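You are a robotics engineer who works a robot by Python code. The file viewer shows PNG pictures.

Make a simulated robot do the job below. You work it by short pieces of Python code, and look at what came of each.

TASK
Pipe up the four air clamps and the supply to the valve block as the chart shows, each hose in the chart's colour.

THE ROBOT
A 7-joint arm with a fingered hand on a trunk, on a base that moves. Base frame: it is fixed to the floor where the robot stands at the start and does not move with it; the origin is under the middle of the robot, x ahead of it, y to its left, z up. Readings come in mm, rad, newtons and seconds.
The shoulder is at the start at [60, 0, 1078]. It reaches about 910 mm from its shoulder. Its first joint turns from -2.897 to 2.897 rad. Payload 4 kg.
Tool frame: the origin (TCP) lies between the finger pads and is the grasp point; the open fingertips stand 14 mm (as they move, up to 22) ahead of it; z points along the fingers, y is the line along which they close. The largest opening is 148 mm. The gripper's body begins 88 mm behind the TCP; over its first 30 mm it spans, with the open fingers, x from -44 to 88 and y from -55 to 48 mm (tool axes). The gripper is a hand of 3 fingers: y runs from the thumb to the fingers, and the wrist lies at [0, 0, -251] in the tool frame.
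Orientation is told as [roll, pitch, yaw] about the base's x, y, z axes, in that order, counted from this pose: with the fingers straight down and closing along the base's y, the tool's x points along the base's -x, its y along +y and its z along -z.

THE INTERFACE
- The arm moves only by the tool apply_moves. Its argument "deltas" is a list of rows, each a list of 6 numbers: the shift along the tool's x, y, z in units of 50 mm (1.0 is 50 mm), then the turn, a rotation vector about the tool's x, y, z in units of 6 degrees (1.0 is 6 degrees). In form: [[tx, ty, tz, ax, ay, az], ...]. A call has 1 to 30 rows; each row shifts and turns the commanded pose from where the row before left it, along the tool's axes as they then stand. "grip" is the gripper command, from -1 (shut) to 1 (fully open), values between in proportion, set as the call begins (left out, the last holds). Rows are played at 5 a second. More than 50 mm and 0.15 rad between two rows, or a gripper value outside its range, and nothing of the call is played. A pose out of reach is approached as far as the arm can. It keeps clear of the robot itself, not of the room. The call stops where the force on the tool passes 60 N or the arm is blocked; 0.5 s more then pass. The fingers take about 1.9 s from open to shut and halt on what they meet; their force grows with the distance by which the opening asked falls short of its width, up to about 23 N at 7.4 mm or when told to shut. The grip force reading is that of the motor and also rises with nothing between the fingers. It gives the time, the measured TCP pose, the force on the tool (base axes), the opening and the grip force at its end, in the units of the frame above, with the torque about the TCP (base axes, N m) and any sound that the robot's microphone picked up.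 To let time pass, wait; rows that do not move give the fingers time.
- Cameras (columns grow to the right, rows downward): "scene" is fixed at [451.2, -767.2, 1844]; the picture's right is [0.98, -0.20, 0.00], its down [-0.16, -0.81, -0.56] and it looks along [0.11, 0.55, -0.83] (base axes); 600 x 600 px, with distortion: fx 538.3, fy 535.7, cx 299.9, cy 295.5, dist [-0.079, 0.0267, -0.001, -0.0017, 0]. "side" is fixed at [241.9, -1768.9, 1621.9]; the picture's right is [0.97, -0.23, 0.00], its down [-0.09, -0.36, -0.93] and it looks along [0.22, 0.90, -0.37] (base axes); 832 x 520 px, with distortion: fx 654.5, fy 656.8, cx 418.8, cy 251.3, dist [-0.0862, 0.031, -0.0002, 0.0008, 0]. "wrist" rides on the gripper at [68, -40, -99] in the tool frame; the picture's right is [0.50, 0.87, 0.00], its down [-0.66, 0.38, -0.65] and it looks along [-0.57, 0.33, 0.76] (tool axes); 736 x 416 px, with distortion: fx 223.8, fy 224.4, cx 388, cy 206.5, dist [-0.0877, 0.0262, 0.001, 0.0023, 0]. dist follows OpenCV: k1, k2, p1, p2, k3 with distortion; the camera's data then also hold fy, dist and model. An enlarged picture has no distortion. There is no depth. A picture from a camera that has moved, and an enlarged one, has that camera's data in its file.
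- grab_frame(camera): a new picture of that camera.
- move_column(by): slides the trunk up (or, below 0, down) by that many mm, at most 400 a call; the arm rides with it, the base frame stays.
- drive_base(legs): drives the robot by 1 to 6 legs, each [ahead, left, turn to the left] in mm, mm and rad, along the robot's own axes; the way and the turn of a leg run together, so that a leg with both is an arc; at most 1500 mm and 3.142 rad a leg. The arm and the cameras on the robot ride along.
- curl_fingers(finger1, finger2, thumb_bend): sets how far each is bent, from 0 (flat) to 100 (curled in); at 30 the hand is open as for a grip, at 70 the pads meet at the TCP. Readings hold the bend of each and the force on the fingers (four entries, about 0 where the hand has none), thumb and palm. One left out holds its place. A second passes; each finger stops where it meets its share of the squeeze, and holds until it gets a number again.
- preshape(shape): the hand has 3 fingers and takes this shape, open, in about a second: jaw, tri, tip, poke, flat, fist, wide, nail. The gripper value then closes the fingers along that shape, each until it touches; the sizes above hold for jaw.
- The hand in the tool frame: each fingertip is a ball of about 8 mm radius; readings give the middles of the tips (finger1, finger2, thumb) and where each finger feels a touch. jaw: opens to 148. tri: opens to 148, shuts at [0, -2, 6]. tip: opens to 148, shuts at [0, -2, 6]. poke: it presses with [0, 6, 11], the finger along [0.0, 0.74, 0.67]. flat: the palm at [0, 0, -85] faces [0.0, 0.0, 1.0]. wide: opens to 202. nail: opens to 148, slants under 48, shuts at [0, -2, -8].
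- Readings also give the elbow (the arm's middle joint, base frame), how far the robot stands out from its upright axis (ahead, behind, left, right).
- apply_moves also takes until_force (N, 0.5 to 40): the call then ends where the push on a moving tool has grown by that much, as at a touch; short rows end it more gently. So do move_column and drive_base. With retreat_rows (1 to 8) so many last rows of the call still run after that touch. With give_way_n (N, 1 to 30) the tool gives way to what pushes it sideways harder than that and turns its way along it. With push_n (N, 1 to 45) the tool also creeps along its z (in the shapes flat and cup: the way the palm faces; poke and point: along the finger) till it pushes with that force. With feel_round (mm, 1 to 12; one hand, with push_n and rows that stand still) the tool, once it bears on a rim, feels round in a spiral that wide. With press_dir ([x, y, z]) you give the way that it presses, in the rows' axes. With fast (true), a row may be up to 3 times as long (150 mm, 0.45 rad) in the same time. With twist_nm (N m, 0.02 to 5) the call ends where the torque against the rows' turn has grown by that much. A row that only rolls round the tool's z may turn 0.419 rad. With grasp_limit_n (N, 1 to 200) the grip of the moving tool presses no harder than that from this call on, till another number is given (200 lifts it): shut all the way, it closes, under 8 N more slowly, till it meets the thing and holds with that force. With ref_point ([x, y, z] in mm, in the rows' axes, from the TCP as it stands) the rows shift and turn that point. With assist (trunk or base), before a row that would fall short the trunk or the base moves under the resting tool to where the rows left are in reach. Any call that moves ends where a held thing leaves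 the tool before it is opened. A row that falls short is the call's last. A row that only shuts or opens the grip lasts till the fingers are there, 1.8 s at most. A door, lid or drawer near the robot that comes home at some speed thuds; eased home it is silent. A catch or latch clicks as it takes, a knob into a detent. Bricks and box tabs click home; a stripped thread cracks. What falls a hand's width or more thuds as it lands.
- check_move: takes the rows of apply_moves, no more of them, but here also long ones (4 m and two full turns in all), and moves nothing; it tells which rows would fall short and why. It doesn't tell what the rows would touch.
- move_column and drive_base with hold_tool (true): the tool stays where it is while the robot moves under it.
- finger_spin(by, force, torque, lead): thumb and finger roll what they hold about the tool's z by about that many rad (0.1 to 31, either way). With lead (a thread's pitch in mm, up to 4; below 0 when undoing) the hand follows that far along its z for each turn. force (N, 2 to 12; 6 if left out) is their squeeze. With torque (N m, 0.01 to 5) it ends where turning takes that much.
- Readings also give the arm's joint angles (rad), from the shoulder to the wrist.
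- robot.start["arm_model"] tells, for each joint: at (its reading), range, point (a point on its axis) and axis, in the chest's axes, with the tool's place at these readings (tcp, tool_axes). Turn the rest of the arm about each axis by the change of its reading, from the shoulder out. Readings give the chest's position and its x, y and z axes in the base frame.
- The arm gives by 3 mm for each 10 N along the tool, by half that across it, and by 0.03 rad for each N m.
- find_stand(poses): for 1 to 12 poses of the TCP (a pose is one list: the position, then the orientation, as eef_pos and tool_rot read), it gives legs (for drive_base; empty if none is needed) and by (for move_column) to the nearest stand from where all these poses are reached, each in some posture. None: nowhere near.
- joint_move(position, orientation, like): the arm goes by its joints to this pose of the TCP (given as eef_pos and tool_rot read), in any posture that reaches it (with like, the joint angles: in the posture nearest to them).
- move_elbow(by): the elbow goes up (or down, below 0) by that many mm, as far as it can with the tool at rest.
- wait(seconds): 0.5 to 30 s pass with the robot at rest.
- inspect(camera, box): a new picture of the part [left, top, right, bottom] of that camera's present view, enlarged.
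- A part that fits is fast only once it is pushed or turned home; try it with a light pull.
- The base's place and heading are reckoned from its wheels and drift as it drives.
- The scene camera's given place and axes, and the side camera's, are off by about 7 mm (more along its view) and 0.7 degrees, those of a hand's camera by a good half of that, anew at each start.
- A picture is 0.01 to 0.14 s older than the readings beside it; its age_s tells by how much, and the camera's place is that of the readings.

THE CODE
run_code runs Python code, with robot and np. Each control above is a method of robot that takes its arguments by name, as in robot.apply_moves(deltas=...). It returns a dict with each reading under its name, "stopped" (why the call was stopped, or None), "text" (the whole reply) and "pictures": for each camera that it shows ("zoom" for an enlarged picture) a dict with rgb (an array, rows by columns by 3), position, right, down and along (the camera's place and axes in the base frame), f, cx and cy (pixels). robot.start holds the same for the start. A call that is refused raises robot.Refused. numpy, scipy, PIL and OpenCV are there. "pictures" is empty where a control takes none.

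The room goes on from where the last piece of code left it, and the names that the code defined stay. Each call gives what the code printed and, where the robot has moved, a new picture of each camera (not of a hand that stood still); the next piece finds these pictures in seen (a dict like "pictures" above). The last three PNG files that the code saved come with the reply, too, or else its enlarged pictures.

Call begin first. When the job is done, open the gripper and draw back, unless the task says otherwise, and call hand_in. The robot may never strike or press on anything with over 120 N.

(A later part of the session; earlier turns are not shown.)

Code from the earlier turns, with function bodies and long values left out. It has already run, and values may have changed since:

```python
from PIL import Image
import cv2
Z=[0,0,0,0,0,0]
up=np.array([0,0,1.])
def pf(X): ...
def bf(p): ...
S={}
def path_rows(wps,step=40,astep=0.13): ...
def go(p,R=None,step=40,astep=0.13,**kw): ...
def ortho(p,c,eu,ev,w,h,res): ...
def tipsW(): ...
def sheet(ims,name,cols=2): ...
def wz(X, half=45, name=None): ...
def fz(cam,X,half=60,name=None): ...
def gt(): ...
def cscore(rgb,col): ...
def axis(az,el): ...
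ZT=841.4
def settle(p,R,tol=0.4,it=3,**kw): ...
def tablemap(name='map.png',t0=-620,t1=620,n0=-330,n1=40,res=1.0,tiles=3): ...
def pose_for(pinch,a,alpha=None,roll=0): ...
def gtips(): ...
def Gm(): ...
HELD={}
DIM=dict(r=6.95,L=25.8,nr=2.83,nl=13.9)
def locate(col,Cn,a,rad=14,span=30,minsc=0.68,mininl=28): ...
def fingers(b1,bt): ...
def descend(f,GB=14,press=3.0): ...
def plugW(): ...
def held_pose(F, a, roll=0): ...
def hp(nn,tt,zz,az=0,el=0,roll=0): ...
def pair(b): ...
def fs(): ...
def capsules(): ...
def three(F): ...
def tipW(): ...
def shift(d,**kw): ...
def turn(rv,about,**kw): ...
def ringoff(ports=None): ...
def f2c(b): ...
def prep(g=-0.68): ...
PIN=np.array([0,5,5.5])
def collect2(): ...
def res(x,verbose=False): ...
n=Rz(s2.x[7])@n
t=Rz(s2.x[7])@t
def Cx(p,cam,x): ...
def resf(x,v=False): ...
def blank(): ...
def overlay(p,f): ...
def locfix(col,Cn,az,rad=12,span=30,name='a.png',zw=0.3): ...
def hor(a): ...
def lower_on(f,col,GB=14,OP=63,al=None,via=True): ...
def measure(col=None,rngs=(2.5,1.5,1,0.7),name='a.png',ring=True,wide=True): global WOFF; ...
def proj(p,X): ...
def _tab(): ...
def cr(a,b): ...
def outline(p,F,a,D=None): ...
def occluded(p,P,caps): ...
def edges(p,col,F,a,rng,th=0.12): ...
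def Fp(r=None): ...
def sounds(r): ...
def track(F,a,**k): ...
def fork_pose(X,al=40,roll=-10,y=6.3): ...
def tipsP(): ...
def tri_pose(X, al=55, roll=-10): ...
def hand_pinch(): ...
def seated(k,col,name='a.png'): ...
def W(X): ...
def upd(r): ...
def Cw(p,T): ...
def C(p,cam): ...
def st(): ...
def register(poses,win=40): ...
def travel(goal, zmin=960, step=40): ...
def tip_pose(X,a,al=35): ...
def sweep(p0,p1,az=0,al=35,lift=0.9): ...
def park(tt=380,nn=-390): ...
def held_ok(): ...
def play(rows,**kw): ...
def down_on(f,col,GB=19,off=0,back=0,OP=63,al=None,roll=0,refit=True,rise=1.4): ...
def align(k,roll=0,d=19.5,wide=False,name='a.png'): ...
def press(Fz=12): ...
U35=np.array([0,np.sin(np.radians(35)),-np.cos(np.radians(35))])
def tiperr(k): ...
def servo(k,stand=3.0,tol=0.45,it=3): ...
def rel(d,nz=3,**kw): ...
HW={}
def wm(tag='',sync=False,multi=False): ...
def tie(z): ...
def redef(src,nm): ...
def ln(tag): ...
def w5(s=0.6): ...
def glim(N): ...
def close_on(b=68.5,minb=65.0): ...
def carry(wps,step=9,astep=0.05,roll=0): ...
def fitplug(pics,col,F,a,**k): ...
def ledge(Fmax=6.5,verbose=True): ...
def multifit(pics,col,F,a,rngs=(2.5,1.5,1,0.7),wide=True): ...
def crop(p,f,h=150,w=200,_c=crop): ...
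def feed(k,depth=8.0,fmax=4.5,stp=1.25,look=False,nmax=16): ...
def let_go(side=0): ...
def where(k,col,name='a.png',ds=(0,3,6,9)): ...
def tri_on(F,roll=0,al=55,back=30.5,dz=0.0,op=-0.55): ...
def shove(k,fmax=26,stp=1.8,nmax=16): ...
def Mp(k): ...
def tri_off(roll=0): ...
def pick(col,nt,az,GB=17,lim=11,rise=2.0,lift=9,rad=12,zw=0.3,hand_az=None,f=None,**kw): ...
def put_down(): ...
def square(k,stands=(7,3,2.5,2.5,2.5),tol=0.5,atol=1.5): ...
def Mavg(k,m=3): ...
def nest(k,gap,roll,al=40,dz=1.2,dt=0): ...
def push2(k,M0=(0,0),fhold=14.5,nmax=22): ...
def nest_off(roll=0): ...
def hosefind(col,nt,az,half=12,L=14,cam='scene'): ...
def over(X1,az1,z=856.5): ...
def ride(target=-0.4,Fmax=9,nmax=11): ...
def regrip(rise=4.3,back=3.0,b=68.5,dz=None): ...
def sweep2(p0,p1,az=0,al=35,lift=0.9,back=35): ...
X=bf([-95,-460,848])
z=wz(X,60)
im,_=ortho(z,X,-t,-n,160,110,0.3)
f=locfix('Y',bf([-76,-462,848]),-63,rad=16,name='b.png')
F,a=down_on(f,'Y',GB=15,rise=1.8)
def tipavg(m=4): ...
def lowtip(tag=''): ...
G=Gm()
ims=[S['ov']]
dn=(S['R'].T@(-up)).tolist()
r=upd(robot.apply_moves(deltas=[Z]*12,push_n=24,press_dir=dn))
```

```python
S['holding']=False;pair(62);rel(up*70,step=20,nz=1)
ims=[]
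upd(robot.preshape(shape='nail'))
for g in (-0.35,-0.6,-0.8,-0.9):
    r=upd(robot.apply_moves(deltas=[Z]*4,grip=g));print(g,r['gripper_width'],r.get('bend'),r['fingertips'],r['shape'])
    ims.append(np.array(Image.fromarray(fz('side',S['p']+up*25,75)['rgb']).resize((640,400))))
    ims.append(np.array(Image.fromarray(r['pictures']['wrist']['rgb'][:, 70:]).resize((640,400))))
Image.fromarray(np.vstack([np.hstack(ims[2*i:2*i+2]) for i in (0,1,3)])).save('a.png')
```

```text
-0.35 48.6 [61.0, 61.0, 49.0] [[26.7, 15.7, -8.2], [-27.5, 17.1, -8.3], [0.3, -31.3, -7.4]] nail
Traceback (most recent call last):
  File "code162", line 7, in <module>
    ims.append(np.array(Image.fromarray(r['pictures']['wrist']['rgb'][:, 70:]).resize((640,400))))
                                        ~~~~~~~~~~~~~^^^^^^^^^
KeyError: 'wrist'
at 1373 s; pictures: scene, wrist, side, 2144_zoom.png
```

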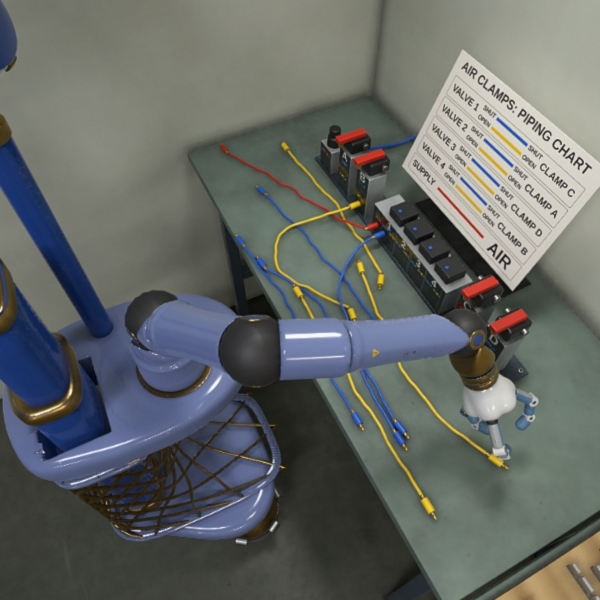

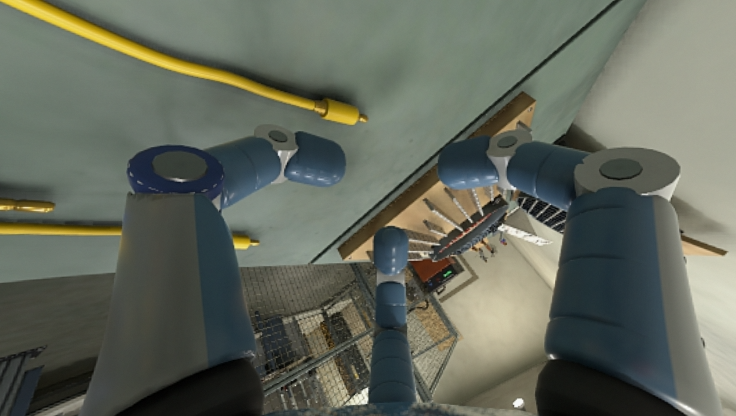

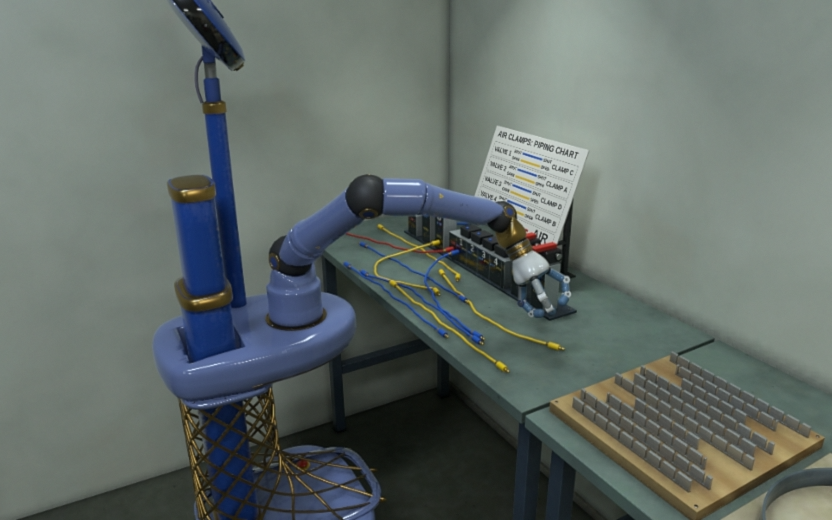

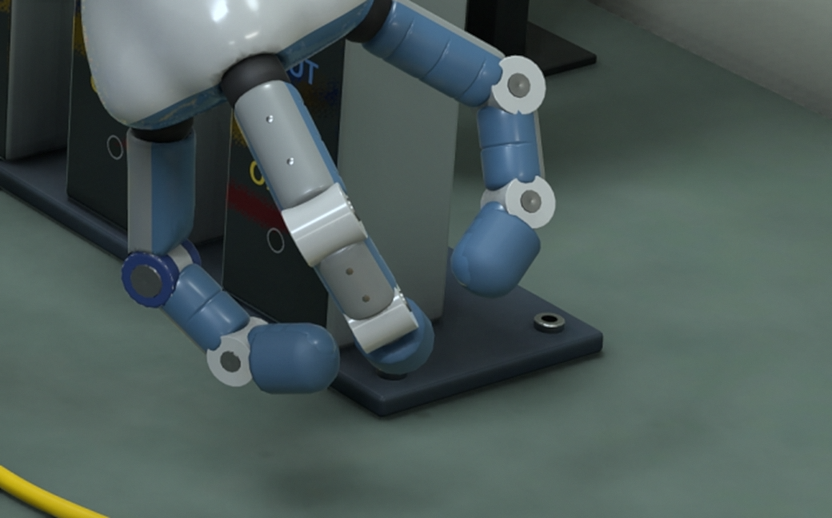

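```python
upd(robot.preshape(shape='tip'));hand_pinch();pair(66)
G=Gm()
cs=capsules()
for c in cs: print([np.round(G.T@(x-S['p']),0).tolist() if np.ndim(x) else x for x in c])
pair(63);park(tt=-100,nn=-400)
_=tablemap()
```

```text
[[15.0, 9.0, 5.0], [28.0, 17.0, -7.0], 10]
[[28.0, 17.0, -7.0], [41.0, 24.0, -35.0], 11.5]
[[41.0, 24.0, -35.0], [33.0, 19.0, -80.0], 11.5]
[[-16.0, 9.0, 5.0], [-29.0, 16.0, -7.0], 10]
[[-29.0, 16.0, -7.0], [-42.0, 24.0, -35.0], 11.5]
[[-42.0, 24.0, -35.0], [-33.0, 19.0, -80.0], 11.5]
[[-0.0, 27.0, -38.0], [0.0, 8.0, -34.0], 10]
[[0.0, 8.0, -34.0], [0.0, -23.0, -39.0], 11.5]
[[0.0, -23.0, -39.0], [-0.0, -38.0, -80.0], 11.5]
[[-0.0, -0.0, -112.0], [-0.0, 0.0, -250.0], 40]
at 1386 s; pictures: scene, wrist, side, map.png
```

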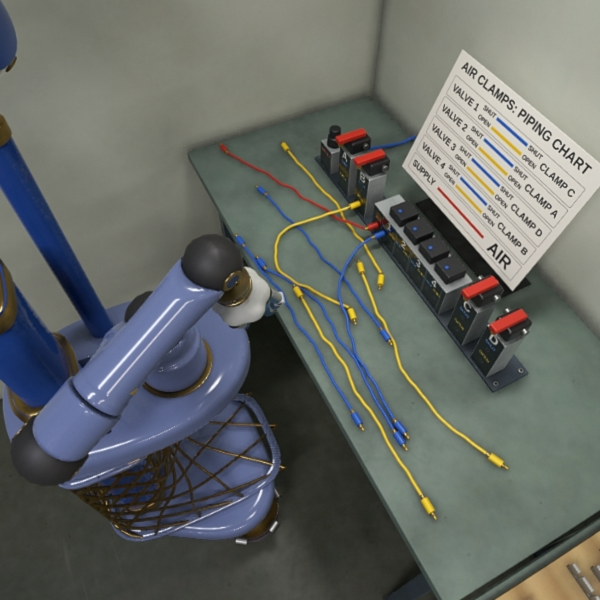

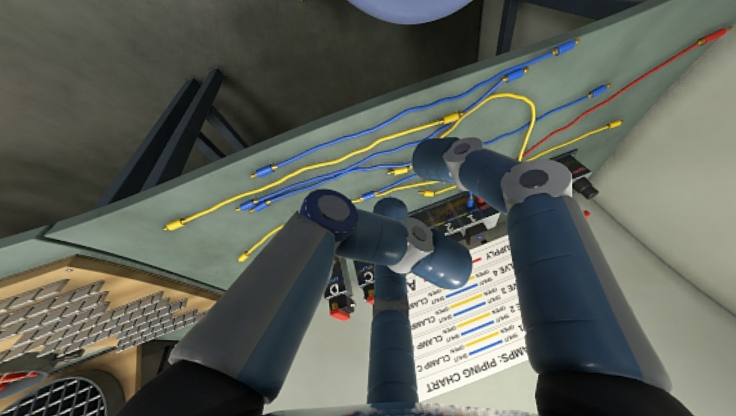

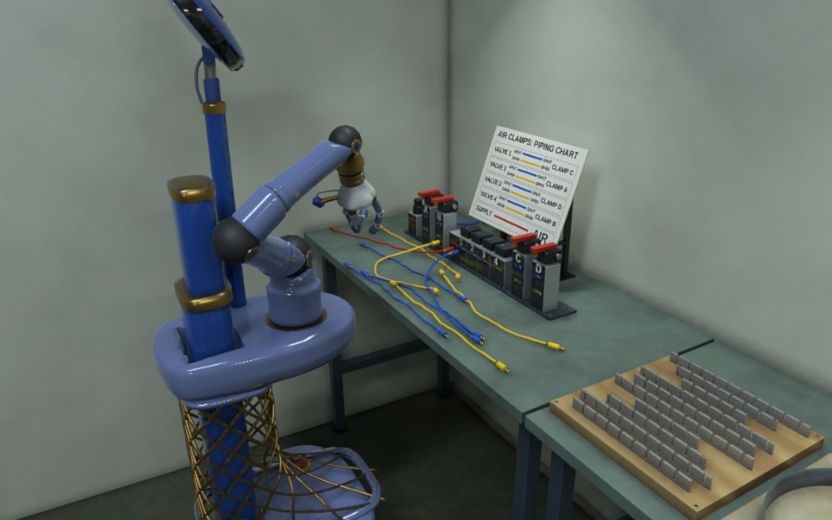

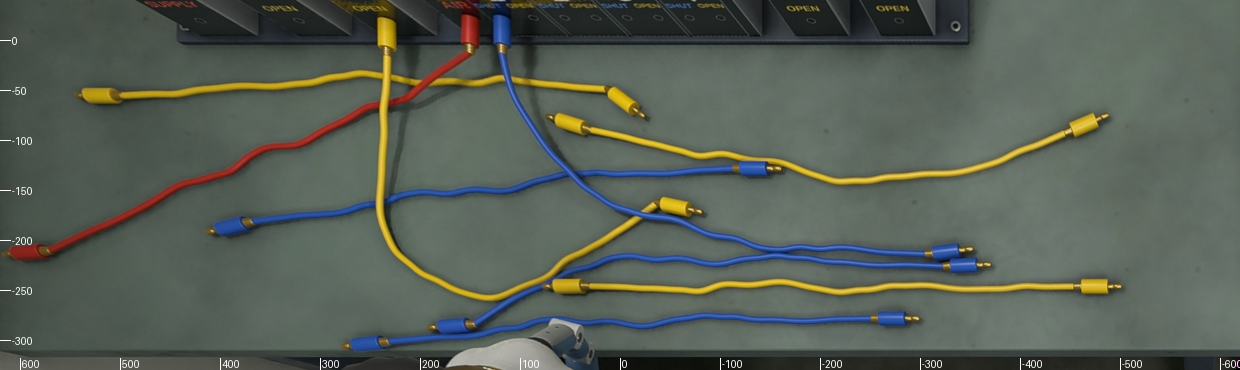

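```python
def leg3d(col,ns,t0,t1,X0,half=110):
    P=[fz('scene',X0,half),fz('side',X0,half*0.8)];out=[]
    for nn in ns:
        c=bf([nn,(t0+t1)/2,ZT+45]);m=1
        for p_ in P:
            im,X=ortho(p_,c,t,up,t1-t0,90,0.5);sc=(cscore(im,col)>0.3)&~(im==[255,0,255]).all(2);m=m*cv2.distanceTransform(sc.astype(np.uint8),cv2.DIST_L2,3)
        lab,k=__import__('scipy.ndimage').ndimage.label(m>0.35*m.max()+1e-6);L=[]
        for q in range(1,k+1):
            w=m*(lab==q);L.append((pf((X*w[...,None]).sum((0,1))/w.sum())[1:]-[0,ZT]).round(1).tolist())
        print(nn,L);out.append(L)
    return out
upd(robot.move_column(by=-200,hold_tool=True));park()
_=leg3d('B',[-40,-55,-70,-85,-100,-115,-130,-145],0,110,bf([-90,60,860]))
_=leg3d('Y',[-60,-90,-120,-150,-180],170,260,bf([-110,210,860]))
f=locfix('Y',bf([-84,50,848]),75,name='b.png')
```

```text
-40 [[89.8, 41.5]]
-55 [[87.1, 39.7]]
-70 [[84.3, 36.2]]
-85 [[77.9, 32.3]]
-100 [[69.4, 29.1]]
-115 [[60.7, 25.3]]
-130 [[30.0, 0.7], [48.4, 21.5]]
-145 [[97.2, 1.2], [92.2, 3.2], [35.6, 13.5], [24.7, 31.2]]
-60 [[216.4, 25.2], [213.7, 28.3], [210.7, 31.5], [209.7, 32.2], [209.2, 32.8], [186.6, 43.5]]
-90 [[218.6, 25.0], [204.4, 42.4]]
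-120 [[224.5, 18.9], [187.7, 62.0]]
-150 [[231.0, 13.2], [171.4, 84.1]]
-180 [[234.5, 8.5]]
fix 0.84 F [-81.4  58.3 847.9] az/el [73.2  0.6] [65, 49] 102 0.1
at 1393 s; pictures: scene, wrist, side, b.png
```

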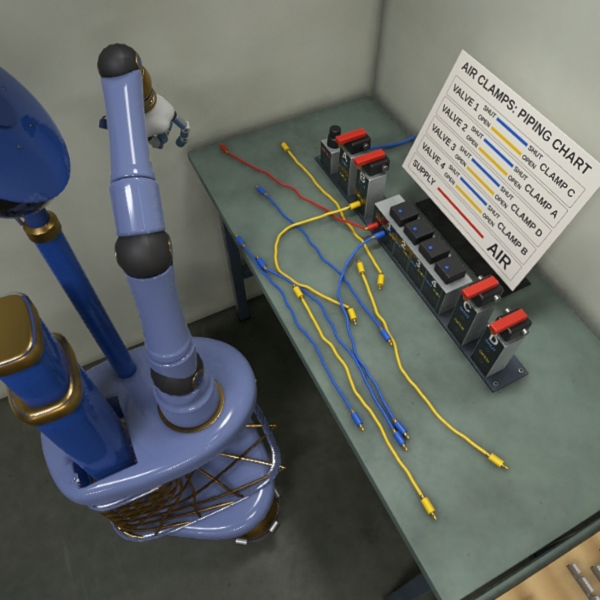

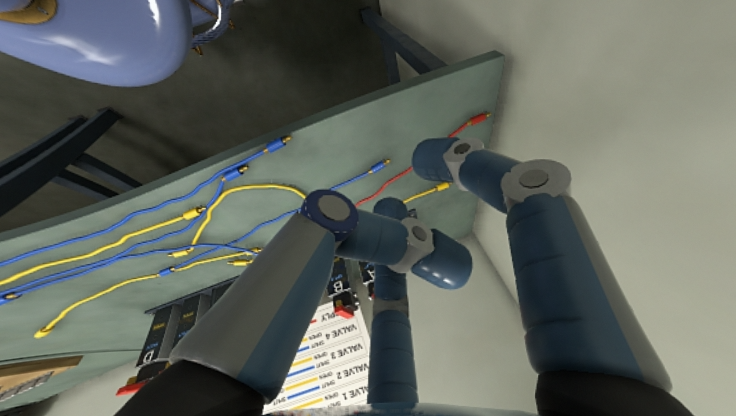

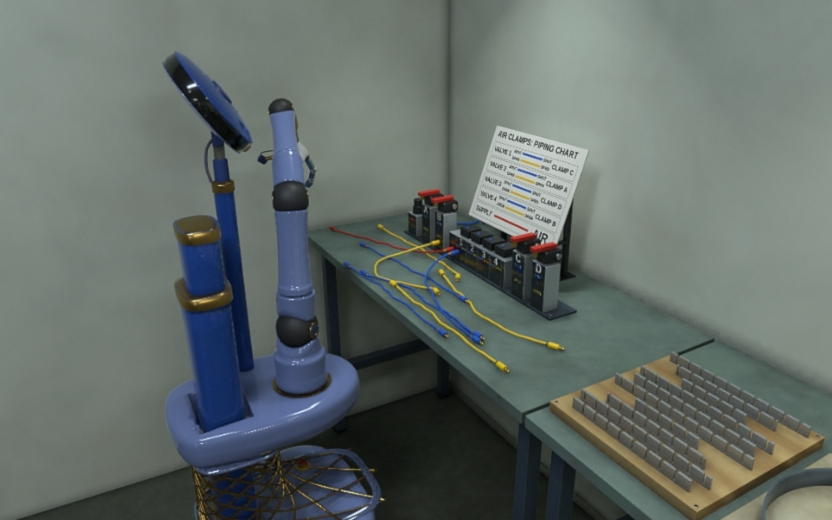

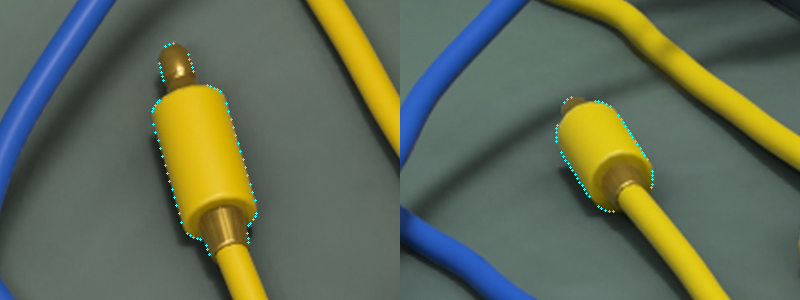

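```python
pick('Y',(-84,46),73,GB=16,lim=14,rise=1.9,back=12,f=f,lift=6)
carry([(-96,22,856,80),(-100,20,888,83),(-100,121,888,86),(-100,121,877,86)])
wm('over leg',sync=True);sheet([S['ov'],fz('side',bf([-100,95,872]),45)['rgb'][:,156:676]],'a.png')
```

```text
wrist F [-80.6  58.  848.3] az/el [73.3  1. ] [47] 40 0.19
down [[-105.5, 41.8, 852.7], [-70.9, 30.6, 851.9]] [ 0.3 -0.3  0.6] stopped in row 14: t
bend [66.0, 66.0] ff [3.9, 5.8] gap 24.8 tips z [851.1 850.4] F [ 0.1 -0.2  1.3]
held behind 12.0 side 0.6 low 3.7 yaw 4.0 alpha 32.4 inl 34 gap 25.5 ff [4.5, 4.4] F [-0.1  0.5  0.2]
(-96, 22, 856, 80) F [ 0.7 -0.  -0.3] ff [4.5, 4.6] gap 25.5
(-100, 20, 888, 83) F [-0.4 -0.4 -0.7] ff [4.6, 4.5] gap 24.5
(-100, 121, 888, 86) F [ 0.7 -0.7  0.6] ff [4.5, 4.5] gap 24.5
(-100, 121, 877, 86) F [-0.2 -0.  -0.6] ff [4.5, 4.5] gap 24.5
over leg behind 12.4 side 0.2 low 4.3 yaw 4.5 alpha 30.6 inl 33 gap 24.5 ff [4.5, 4.5] F [-0.2 -0.  -0.6]
at 1414 s; pictures: scene, wrist, side, a.png
```

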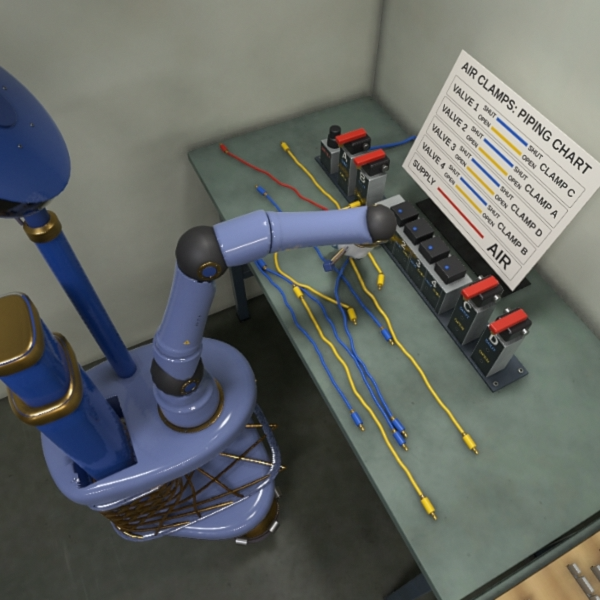

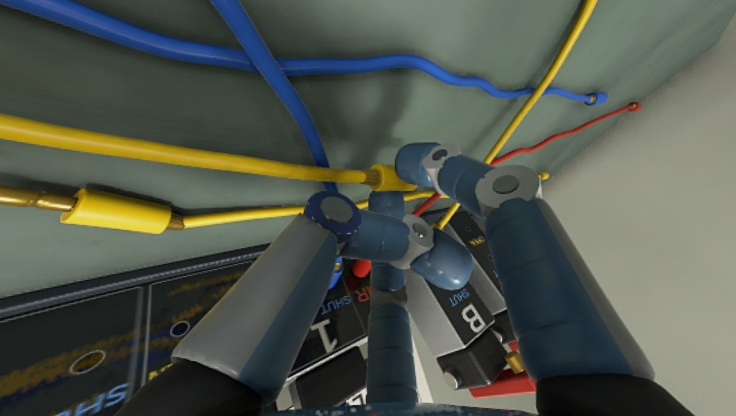

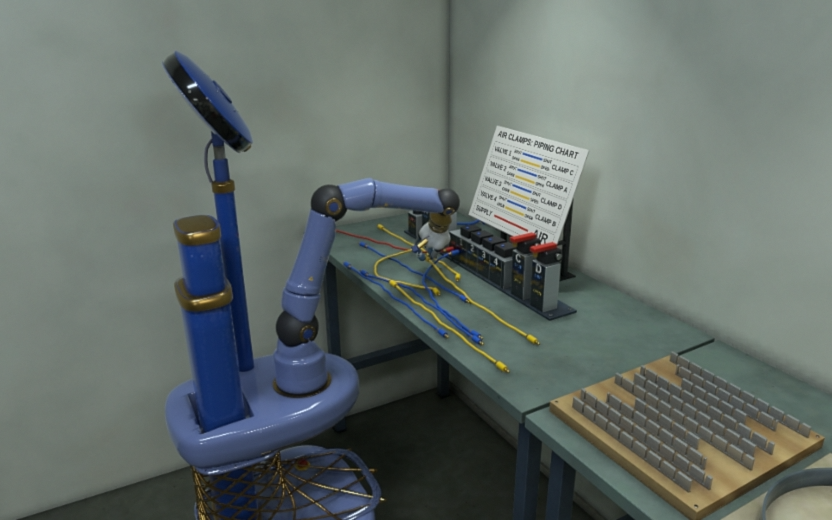

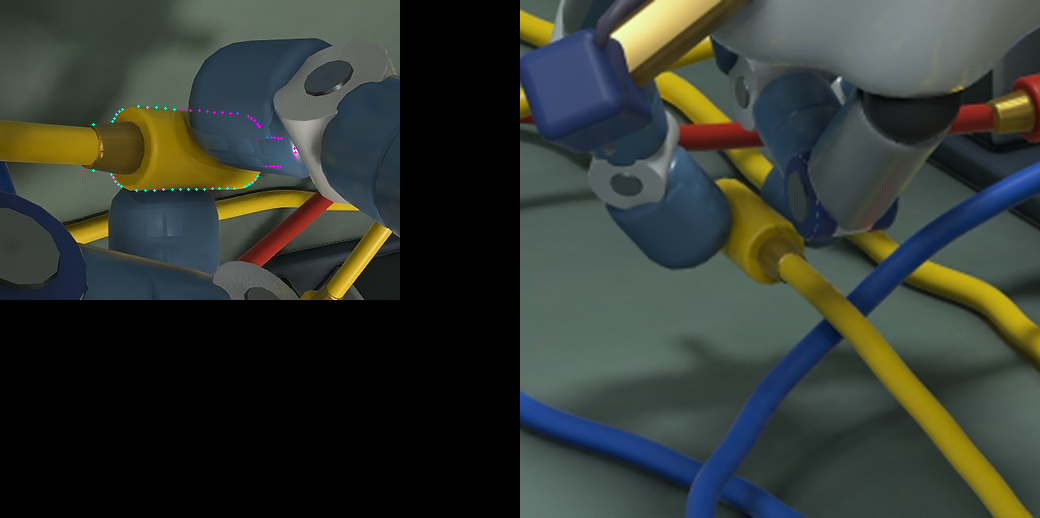

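```python
def relpose(tag=''):
    a=HELD['a'];Fg=HELD['F'];s=(PIN-Fg)@a;q=Fg+s*a-PIN
    out=dict(behind=-s,side=q[0],low=-q@U35,yaw=np.degrees(np.arcsin(a[0])),alpha=np.degrees(np.arctan2(a[2],a[1])))
    print('  ',tag,' '.join('%s %.1f'%kv for kv in out.items()));return out
rel(-up*5,step=2,nz=2);measure(ring=False,name=None);relpose('held');im0=[crop(p_,HELD['f']) for p_ in HELD['pics']]
S['holding']=False;pair(63);w5(0.5)
measure(ring=False,name=None,rngs=(4,2.5,1.5,0.8));relpose('open');sheet(im0+[crop(p_,HELD['f']) for p_ in HELD['pics']],'a.png',3)
```

```text
held F [-100.6  121.2  871.4] az/el [86.5  0.8] [36, 33, 4] 67 0.08
   tip [-99.8 135.2 871.6] yaw/alpha [ 4.3 31.7] pinch behind 12.3 side -2.2 above 3.2 woff [0. 0. 0.]
   held behind 12.4 side 1.0 low 5.3 yaw 4.3 alpha 31.7
held F [-102.   123.   862.2] az/el [88.8 -6.1] [46, 44, 3] 85 0.07
   tip [-101.7  137.   860.7] yaw/alpha [ 6.6 38.7] pinch behind 11.6 side -2.4 above 15.2 woff [0. 0. 0.]
   open behind 15.8 side 1.8 low 12.6 yaw 6.6 alpha 38.7
at 1418 s; pictures: scene, wrist, side, a.png
```

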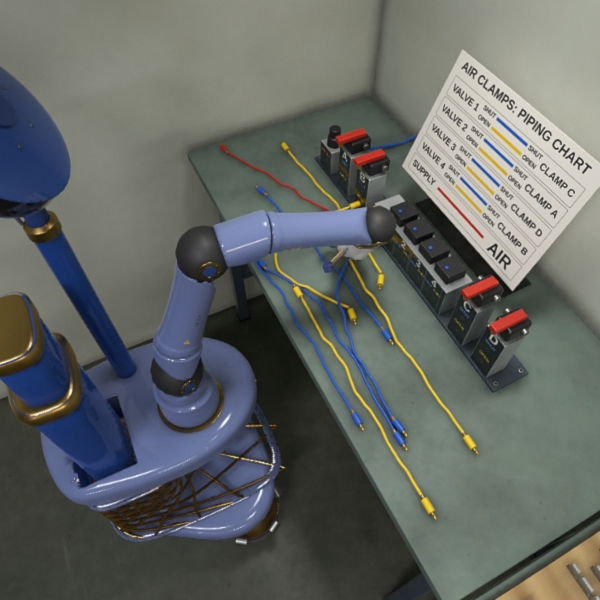

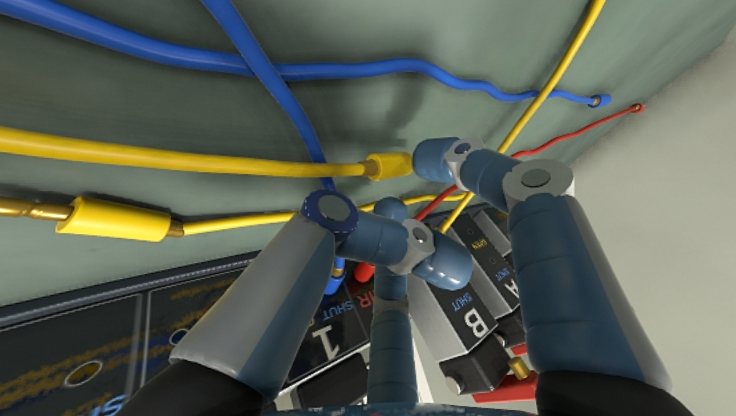

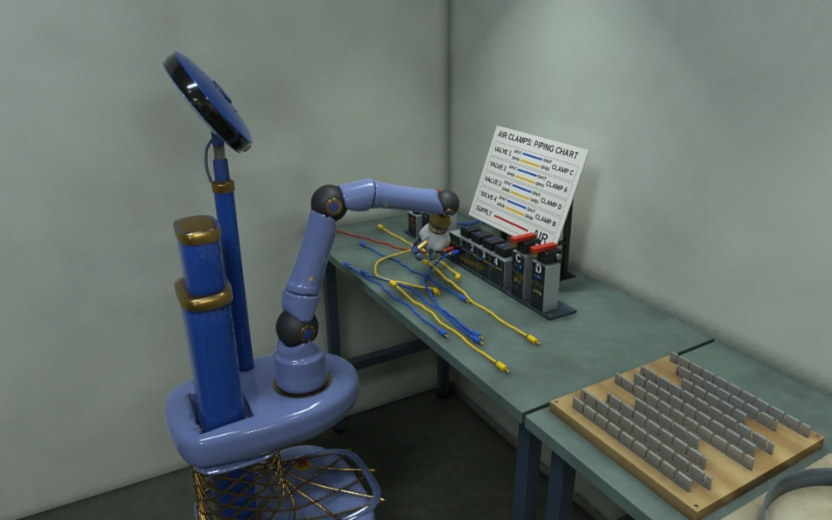

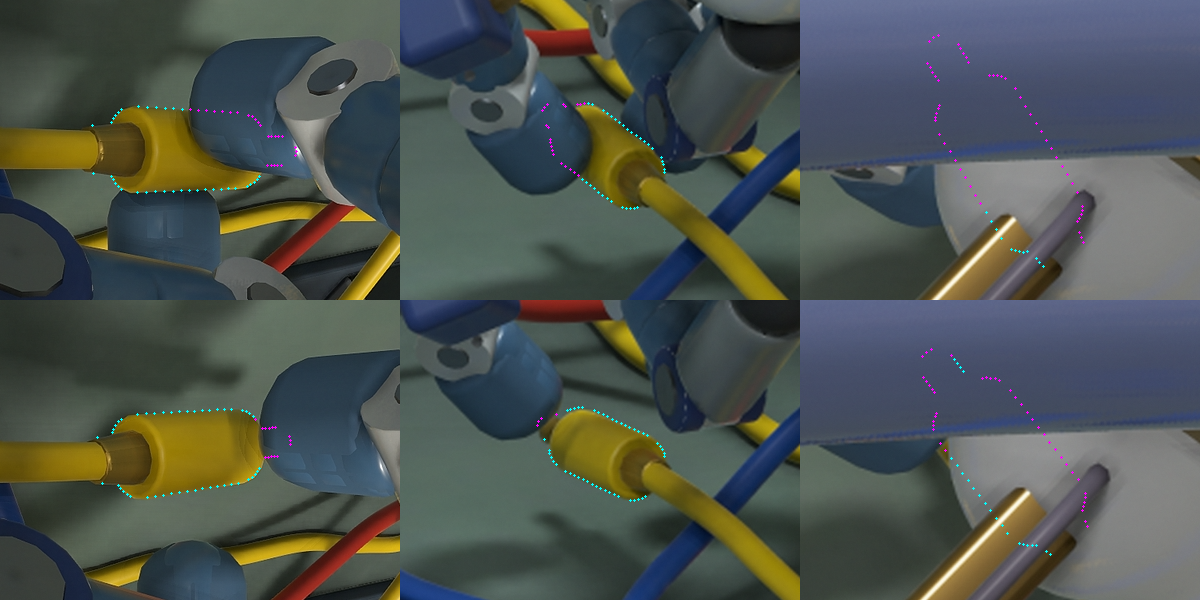

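```python
def center_on(behind=15.5,low=0.0,alpha=33,side=0.0,step=4):
    F,a=plugW();al=np.radians(alpha);ah=np.array([0,np.cos(al),np.sin(al)]);u=np.array([0,np.sin(al),-np.cos(al)])
    Fh=PIN+behind*ah-low*u+np.array([side,0,0]);HELD.update(F=Fh,a=ah)
    P=held_pose(F,a);r=upd(robot.apply_moves(deltas=path_rows([P],step=step,astep=0.05)+[Z]*2))
    G=Gm();HELD.update(F=G.T@(F-S['p']),a=G.T@a);HW.clear()
center_on(15.5,low=1.0,side=0.8)
measure(ring=False,name=None,wide=False);relpose('open');im0=[crop(p_,HELD['f']) for p_ in HELD['pics'][:2]]
glim(200);close_on();wm('closed',multi=True,sync=True);im0.append(S['ov']);measure(ring=False,name=None);relpose('closed');sheet(im0+[crop(p_,HELD['f']) for p_ in HELD['pics'][:2]],'a.png',3)
```

```text
held F [-103.4  121.9  861.7] az/el [88.6 -7.7] [41, 39, 6] 81 0.07
   tip [-103.   135.8  859.8] yaw/alpha [-0.1 34.6] pinch behind 11.7 side -3.9 above 2.7 woff [0. 0. 0.]
   open behind 16.0 side 3.8 low 0.5 yaw -0.1 alpha 34.6
bend [67.0, 67.0] ff [8.8, 8.9] gap 24.2 tips z [863.4 862.7] F [ 0.1 -0.  -0. ]
closed behind 10.6 side 0.7 low 2.3 yaw 0.2 alpha 36.2 inl 33 gap 24.2 ff [8.8, 8.9] F [ 0.1 -0.  -0. ]
held F [-102.3  117.3  859.6] az/el [89.3 -9.3] [33, 31, 4] 66 0.05
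   tip [-102.1  131.1  857.3] yaw/alpha [ 0.6 36.3] pinch behind 11.7 side -2.6 above 1.6 woff [0. 0. 0.]
   closed behind 11.7 side 2.4 low 2.8 yaw 0.6 alpha 36.3
at 1423 s; pictures: scene, wrist, side, a.png
```

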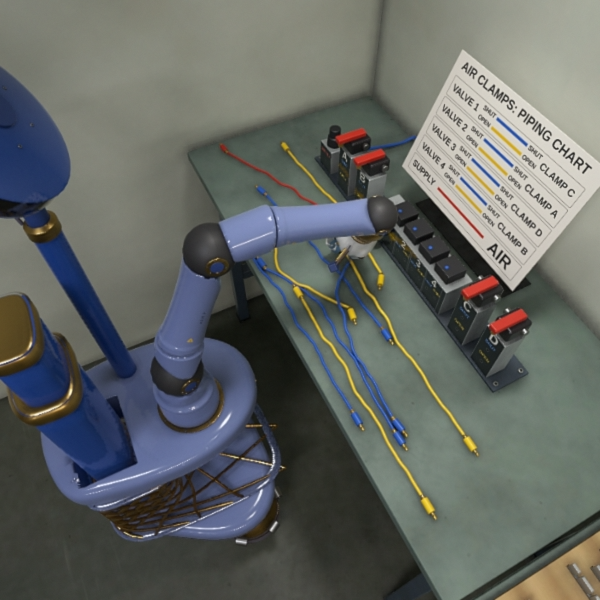

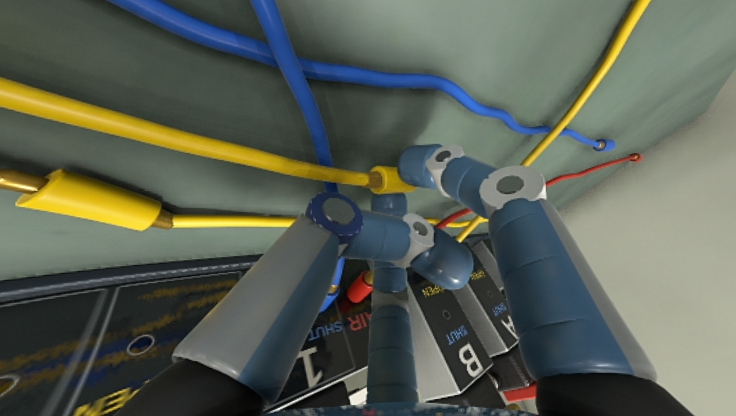

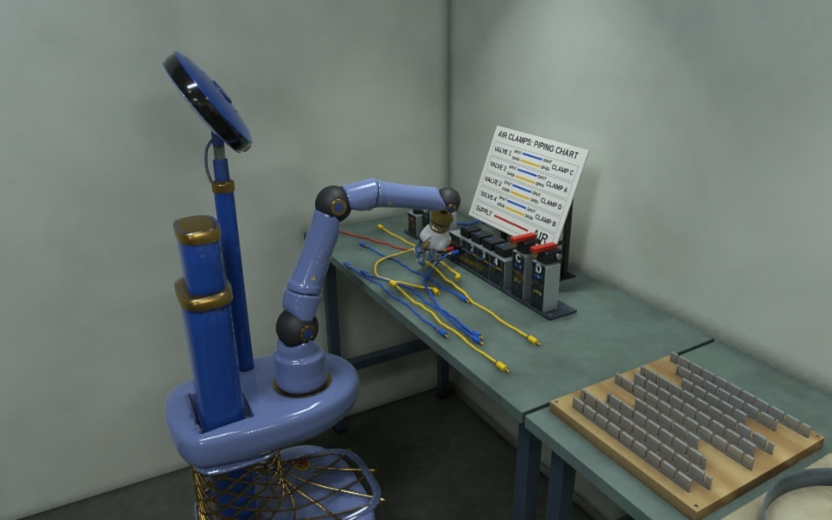

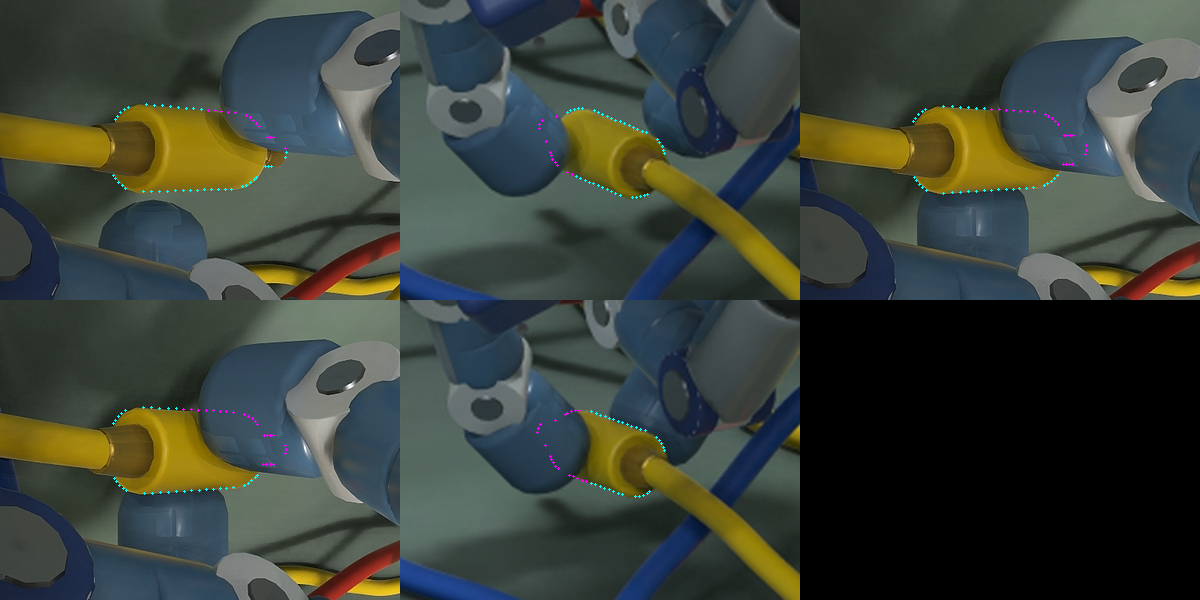

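```python
print(HELD['f']['w'],DIM)
print(tipavg(6).round(1))
```

```text
[-0.94848731 -0.41367086 -0.40937744] {'r': 6.95, 'L': 25.8, 'nr': 2.83, 'nl': 13.9}
[[ 11.    5.1   5.6]
 [-11.3   6.1   7. ]]
at 1426 s; pictures: scene, wrist, side
```

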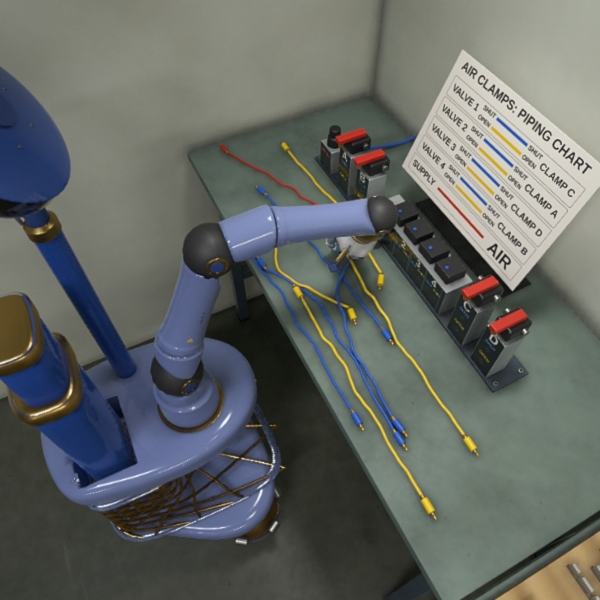

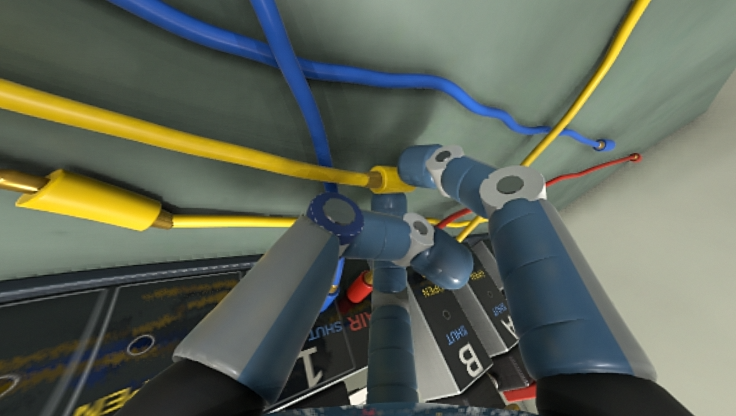

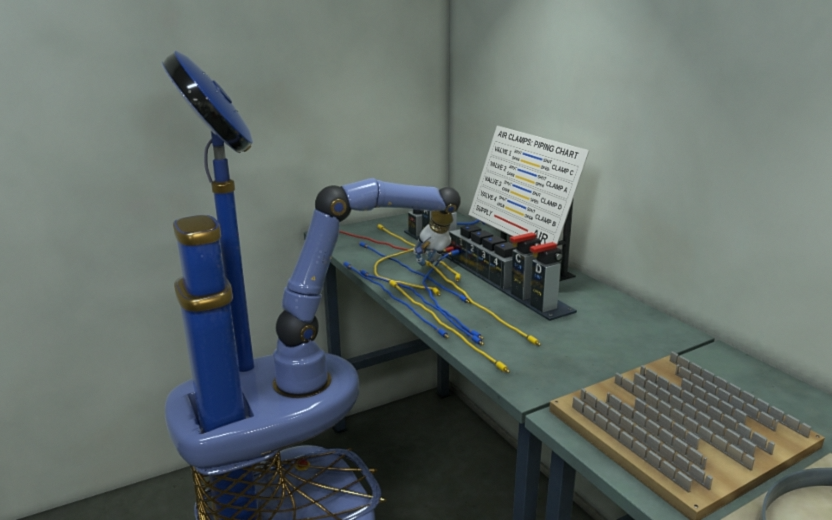

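```python
def inrel(tag='',rngs=(2.5,1.5,1,0.7),wide=False):
    F,a=plugW();pics=three(F-8*a);tie(pics[0]);f=multifit(pics,HELD['col'],F,a,rngs,wide);G=Gm()
    HELD.update(F=G.T@(f['F']-f['w']-S['p']),a=G.T@f['a'],f=f,pics=pics);HW.clear()
    o=relpose(tag+' inl %d %s'%(f['inl'],f['n']));o['inl']=f['inl'];g=dict(f);g['F']=f['F']-f['w'];S['ov']=crop(pics[0],g);S['ov2']=crop(pics[1],f);return o
WOFF=np.zeros(3)
S['holding']=False;pair(63);w5(0.5);G=Gm();HELD['F']=HELD['F']+np.array([0,5,0])
inrel('open',rngs=(4,2.5,1.5,0.8),wide=True);center_on(19.5,low=-1.8,alpha=31,side=0.5);o=inrel('moved')
if abs(o['low']+1.8)>0.5: center_on(19.5,low=-1.8,alpha=31,side=0.5);o=inrel('moved')
im0=[S['ov'],S['ov2']]
close_on();HELD['F']=HELD['F']-np.array([0,5,0]);wm('closed',multi=True,sync=True);inrel('closed');sheet(im0+[S['ov'],S['ov2']],'a.png',2)
```

```text
open inl 95 [44, 40, 17] behind 12.0 side 1.7 low 0.9 yaw -0.0 alpha 34.4
   moved inl 91 [47, 38, 8] behind 19.5 side -0.0 low -1.8 yaw 0.3 alpha 30.4
bend [67.0, 67.0] ff [9.7, 9.6] gap 23.2 tips z [860.8 860.3] F [0.1 0.  0.1]
closed behind 16.9 side 0.4 low 1.1 yaw 1.0 alpha 32.8 inl 33 gap 23.2 ff [9.7, 9.6] F [0.1 0.  0.1]
   closed inl 61 [35, 27, 5] behind 16.2 side 0.9 low 0.6 yaw 0.3 alpha 33.6
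at 1429 s; pictures: scene, wrist, side, a.png
```

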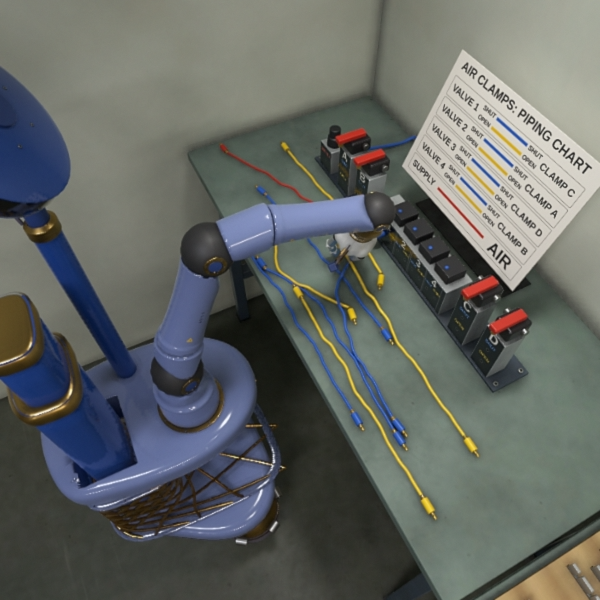

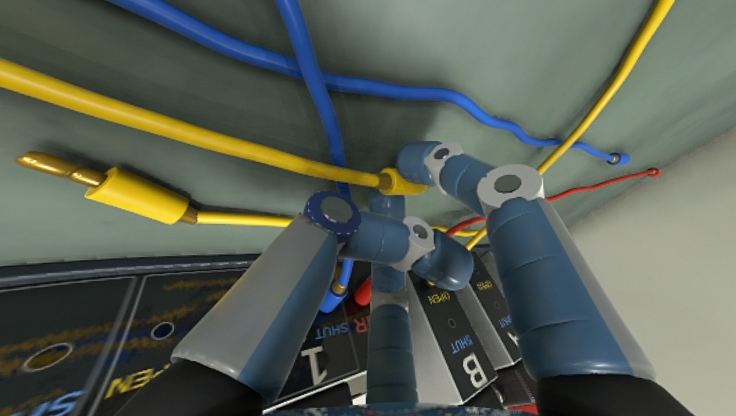

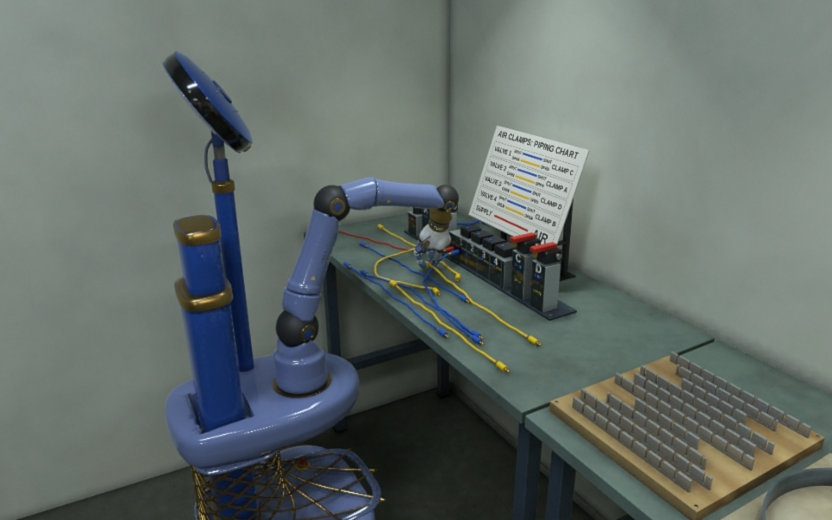

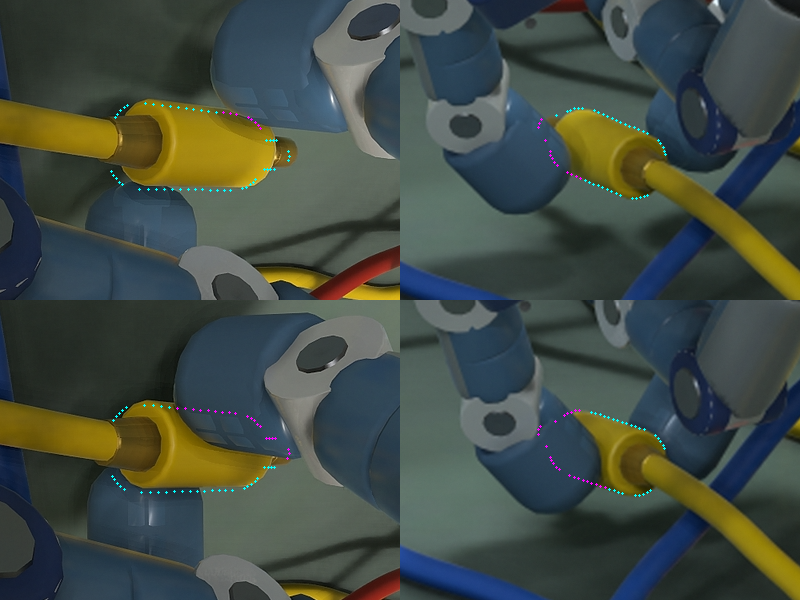

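```python
carry([(-102,117,892,87),(-100,85,896,62)]);wm(sync=True)
carry([(-85,58,896,32),(-62,54,892,8,6)]);wm(sync=True)
carry([(-45,58,887,0,12)]);wm(sync=True)
carry([(-27,60,884,0,12)]);wm(sync=True)
measure();print(tiperr('1O'))
```

```text
(-102, 117, 892, 87) F [ 0.5 -0.4  0. ] ff [9.6, 9.5] gap 25.0
(-100, 85, 896, 62) F [ 1.1 -0.6 -0.3] ff [9.6, 9.7] gap 25.0
 behind 17.3 side 0.9 low 0.8 yaw 2.8 alpha 29.8 inl 36 gap 25.0 ff [9.6, 9.7] F [ 1.1 -0.6 -0.3]
(-85, 58, 896, 32) F [-0.5 -0.1 -0.6] ff [10.1, 9.9] gap 24.5
(-62, 54, 892, 8, 6) F [-0.  -0.5 -0.8] ff [9.7, 9.5] gap 24.2
 behind 18.9 side 0.4 low 2.1 yaw 10.2 alpha 30.8 inl 23 gap 24.2 ff [9.7, 9.5] F [-0.  -0.5 -0.8]
(-45, 58, 887, 0, 12) F [-0.9 -1.1  0. ] ff [8.4, 8.9] gap 22.7
 behind 19.1 side -0.2 low 4.4 yaw 18.6 alpha 27.8 inl 26 gap 22.7 ff [8.4, 8.9] F [-0.9 -1.1  0. ]
(-27, 60, 884, 0, 12) F [-0.6 -0.2 -0.6] ff [8.0, 8.2] gap 20.9
 behind 19.4 side -0.4 low 5.4 yaw 22.3 alpha 21.2 inl 26 gap 20.9 ff [8.0, 8.2] F [-0.6 -0.2 -0.6]
held F [-28.1  62.3 887. ] az/el [ 7.5 17.4] [31, 26, 35] 80 0.09
   tip [-14.9  64.1 891.2] yaw/alpha [28.3 10. ] pinch behind 16.5 side -0.5 above 7.0 woff [ 0.1 -0.1  0.2]
[-14.90322079   4.03154245   7.08276438]
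at 1443 s; pictures: scene, wrist, side, a.png
```

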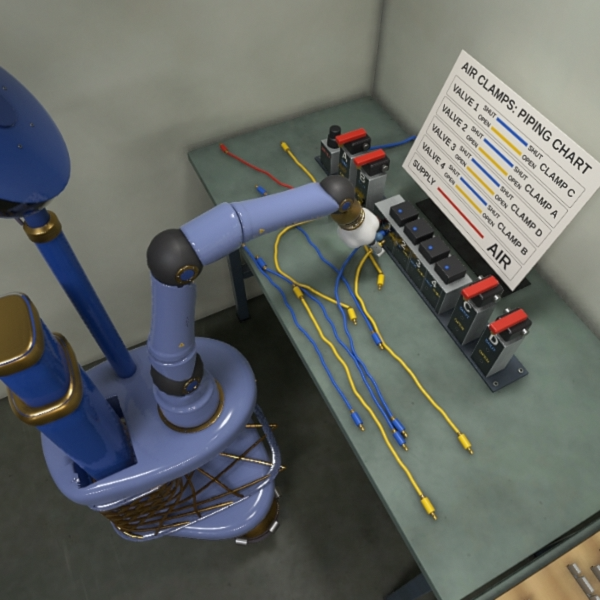

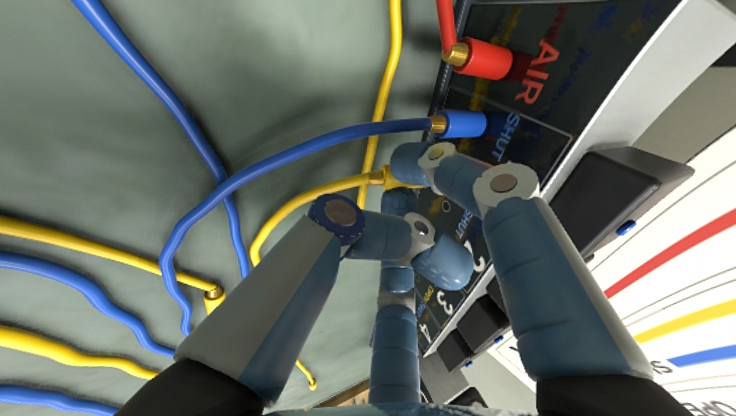

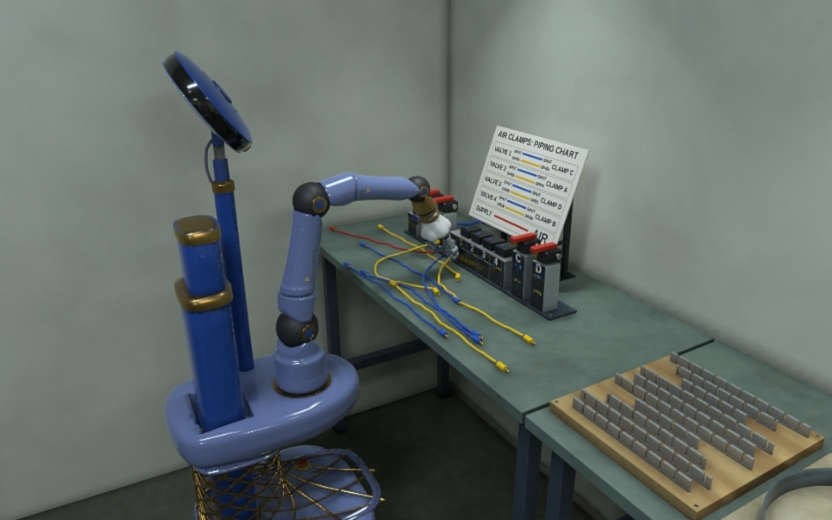

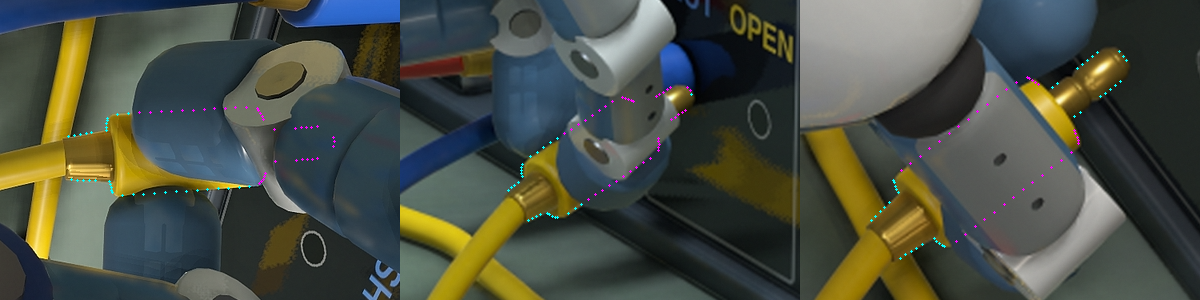

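```python
wps=[pose_for(bf([-56,52,880]),axis(np.radians(30),0),35,5),pose_for(bf([-78,38,860]),axis(np.radians(62),0),35)]
r=upd(robot.apply_moves(deltas=path_rows(wps,step=12,astep=0.14)));g=gtips();print(r['stopped'],r['finger forces'][:2],np.linalg.norm(g[0]-g[1]))
HW.update(F=PIN+19*np.array([0,.9,.43])-5*U35,a=np.array([0.1,.9,.43])/np.linalg.norm([0.1,.9,.43]));wm(multi=True,sync=True);Image.fromarray(S['ov']).save('a.png')
```

```text
stopped in row 6: the held thing left the tool; the commanded pose is now the measured one [0.0, 0.1] 20.204207482601245
 behind 15.8 side 0.0 low 6.1 yaw -2.1 alpha 22.1 inl 6 gap 20.2 ff [0.0, 0.1] F [ 0.7 -0.1  0. ]
at 1444 s; pictures: scene, wrist, side, a.png
```

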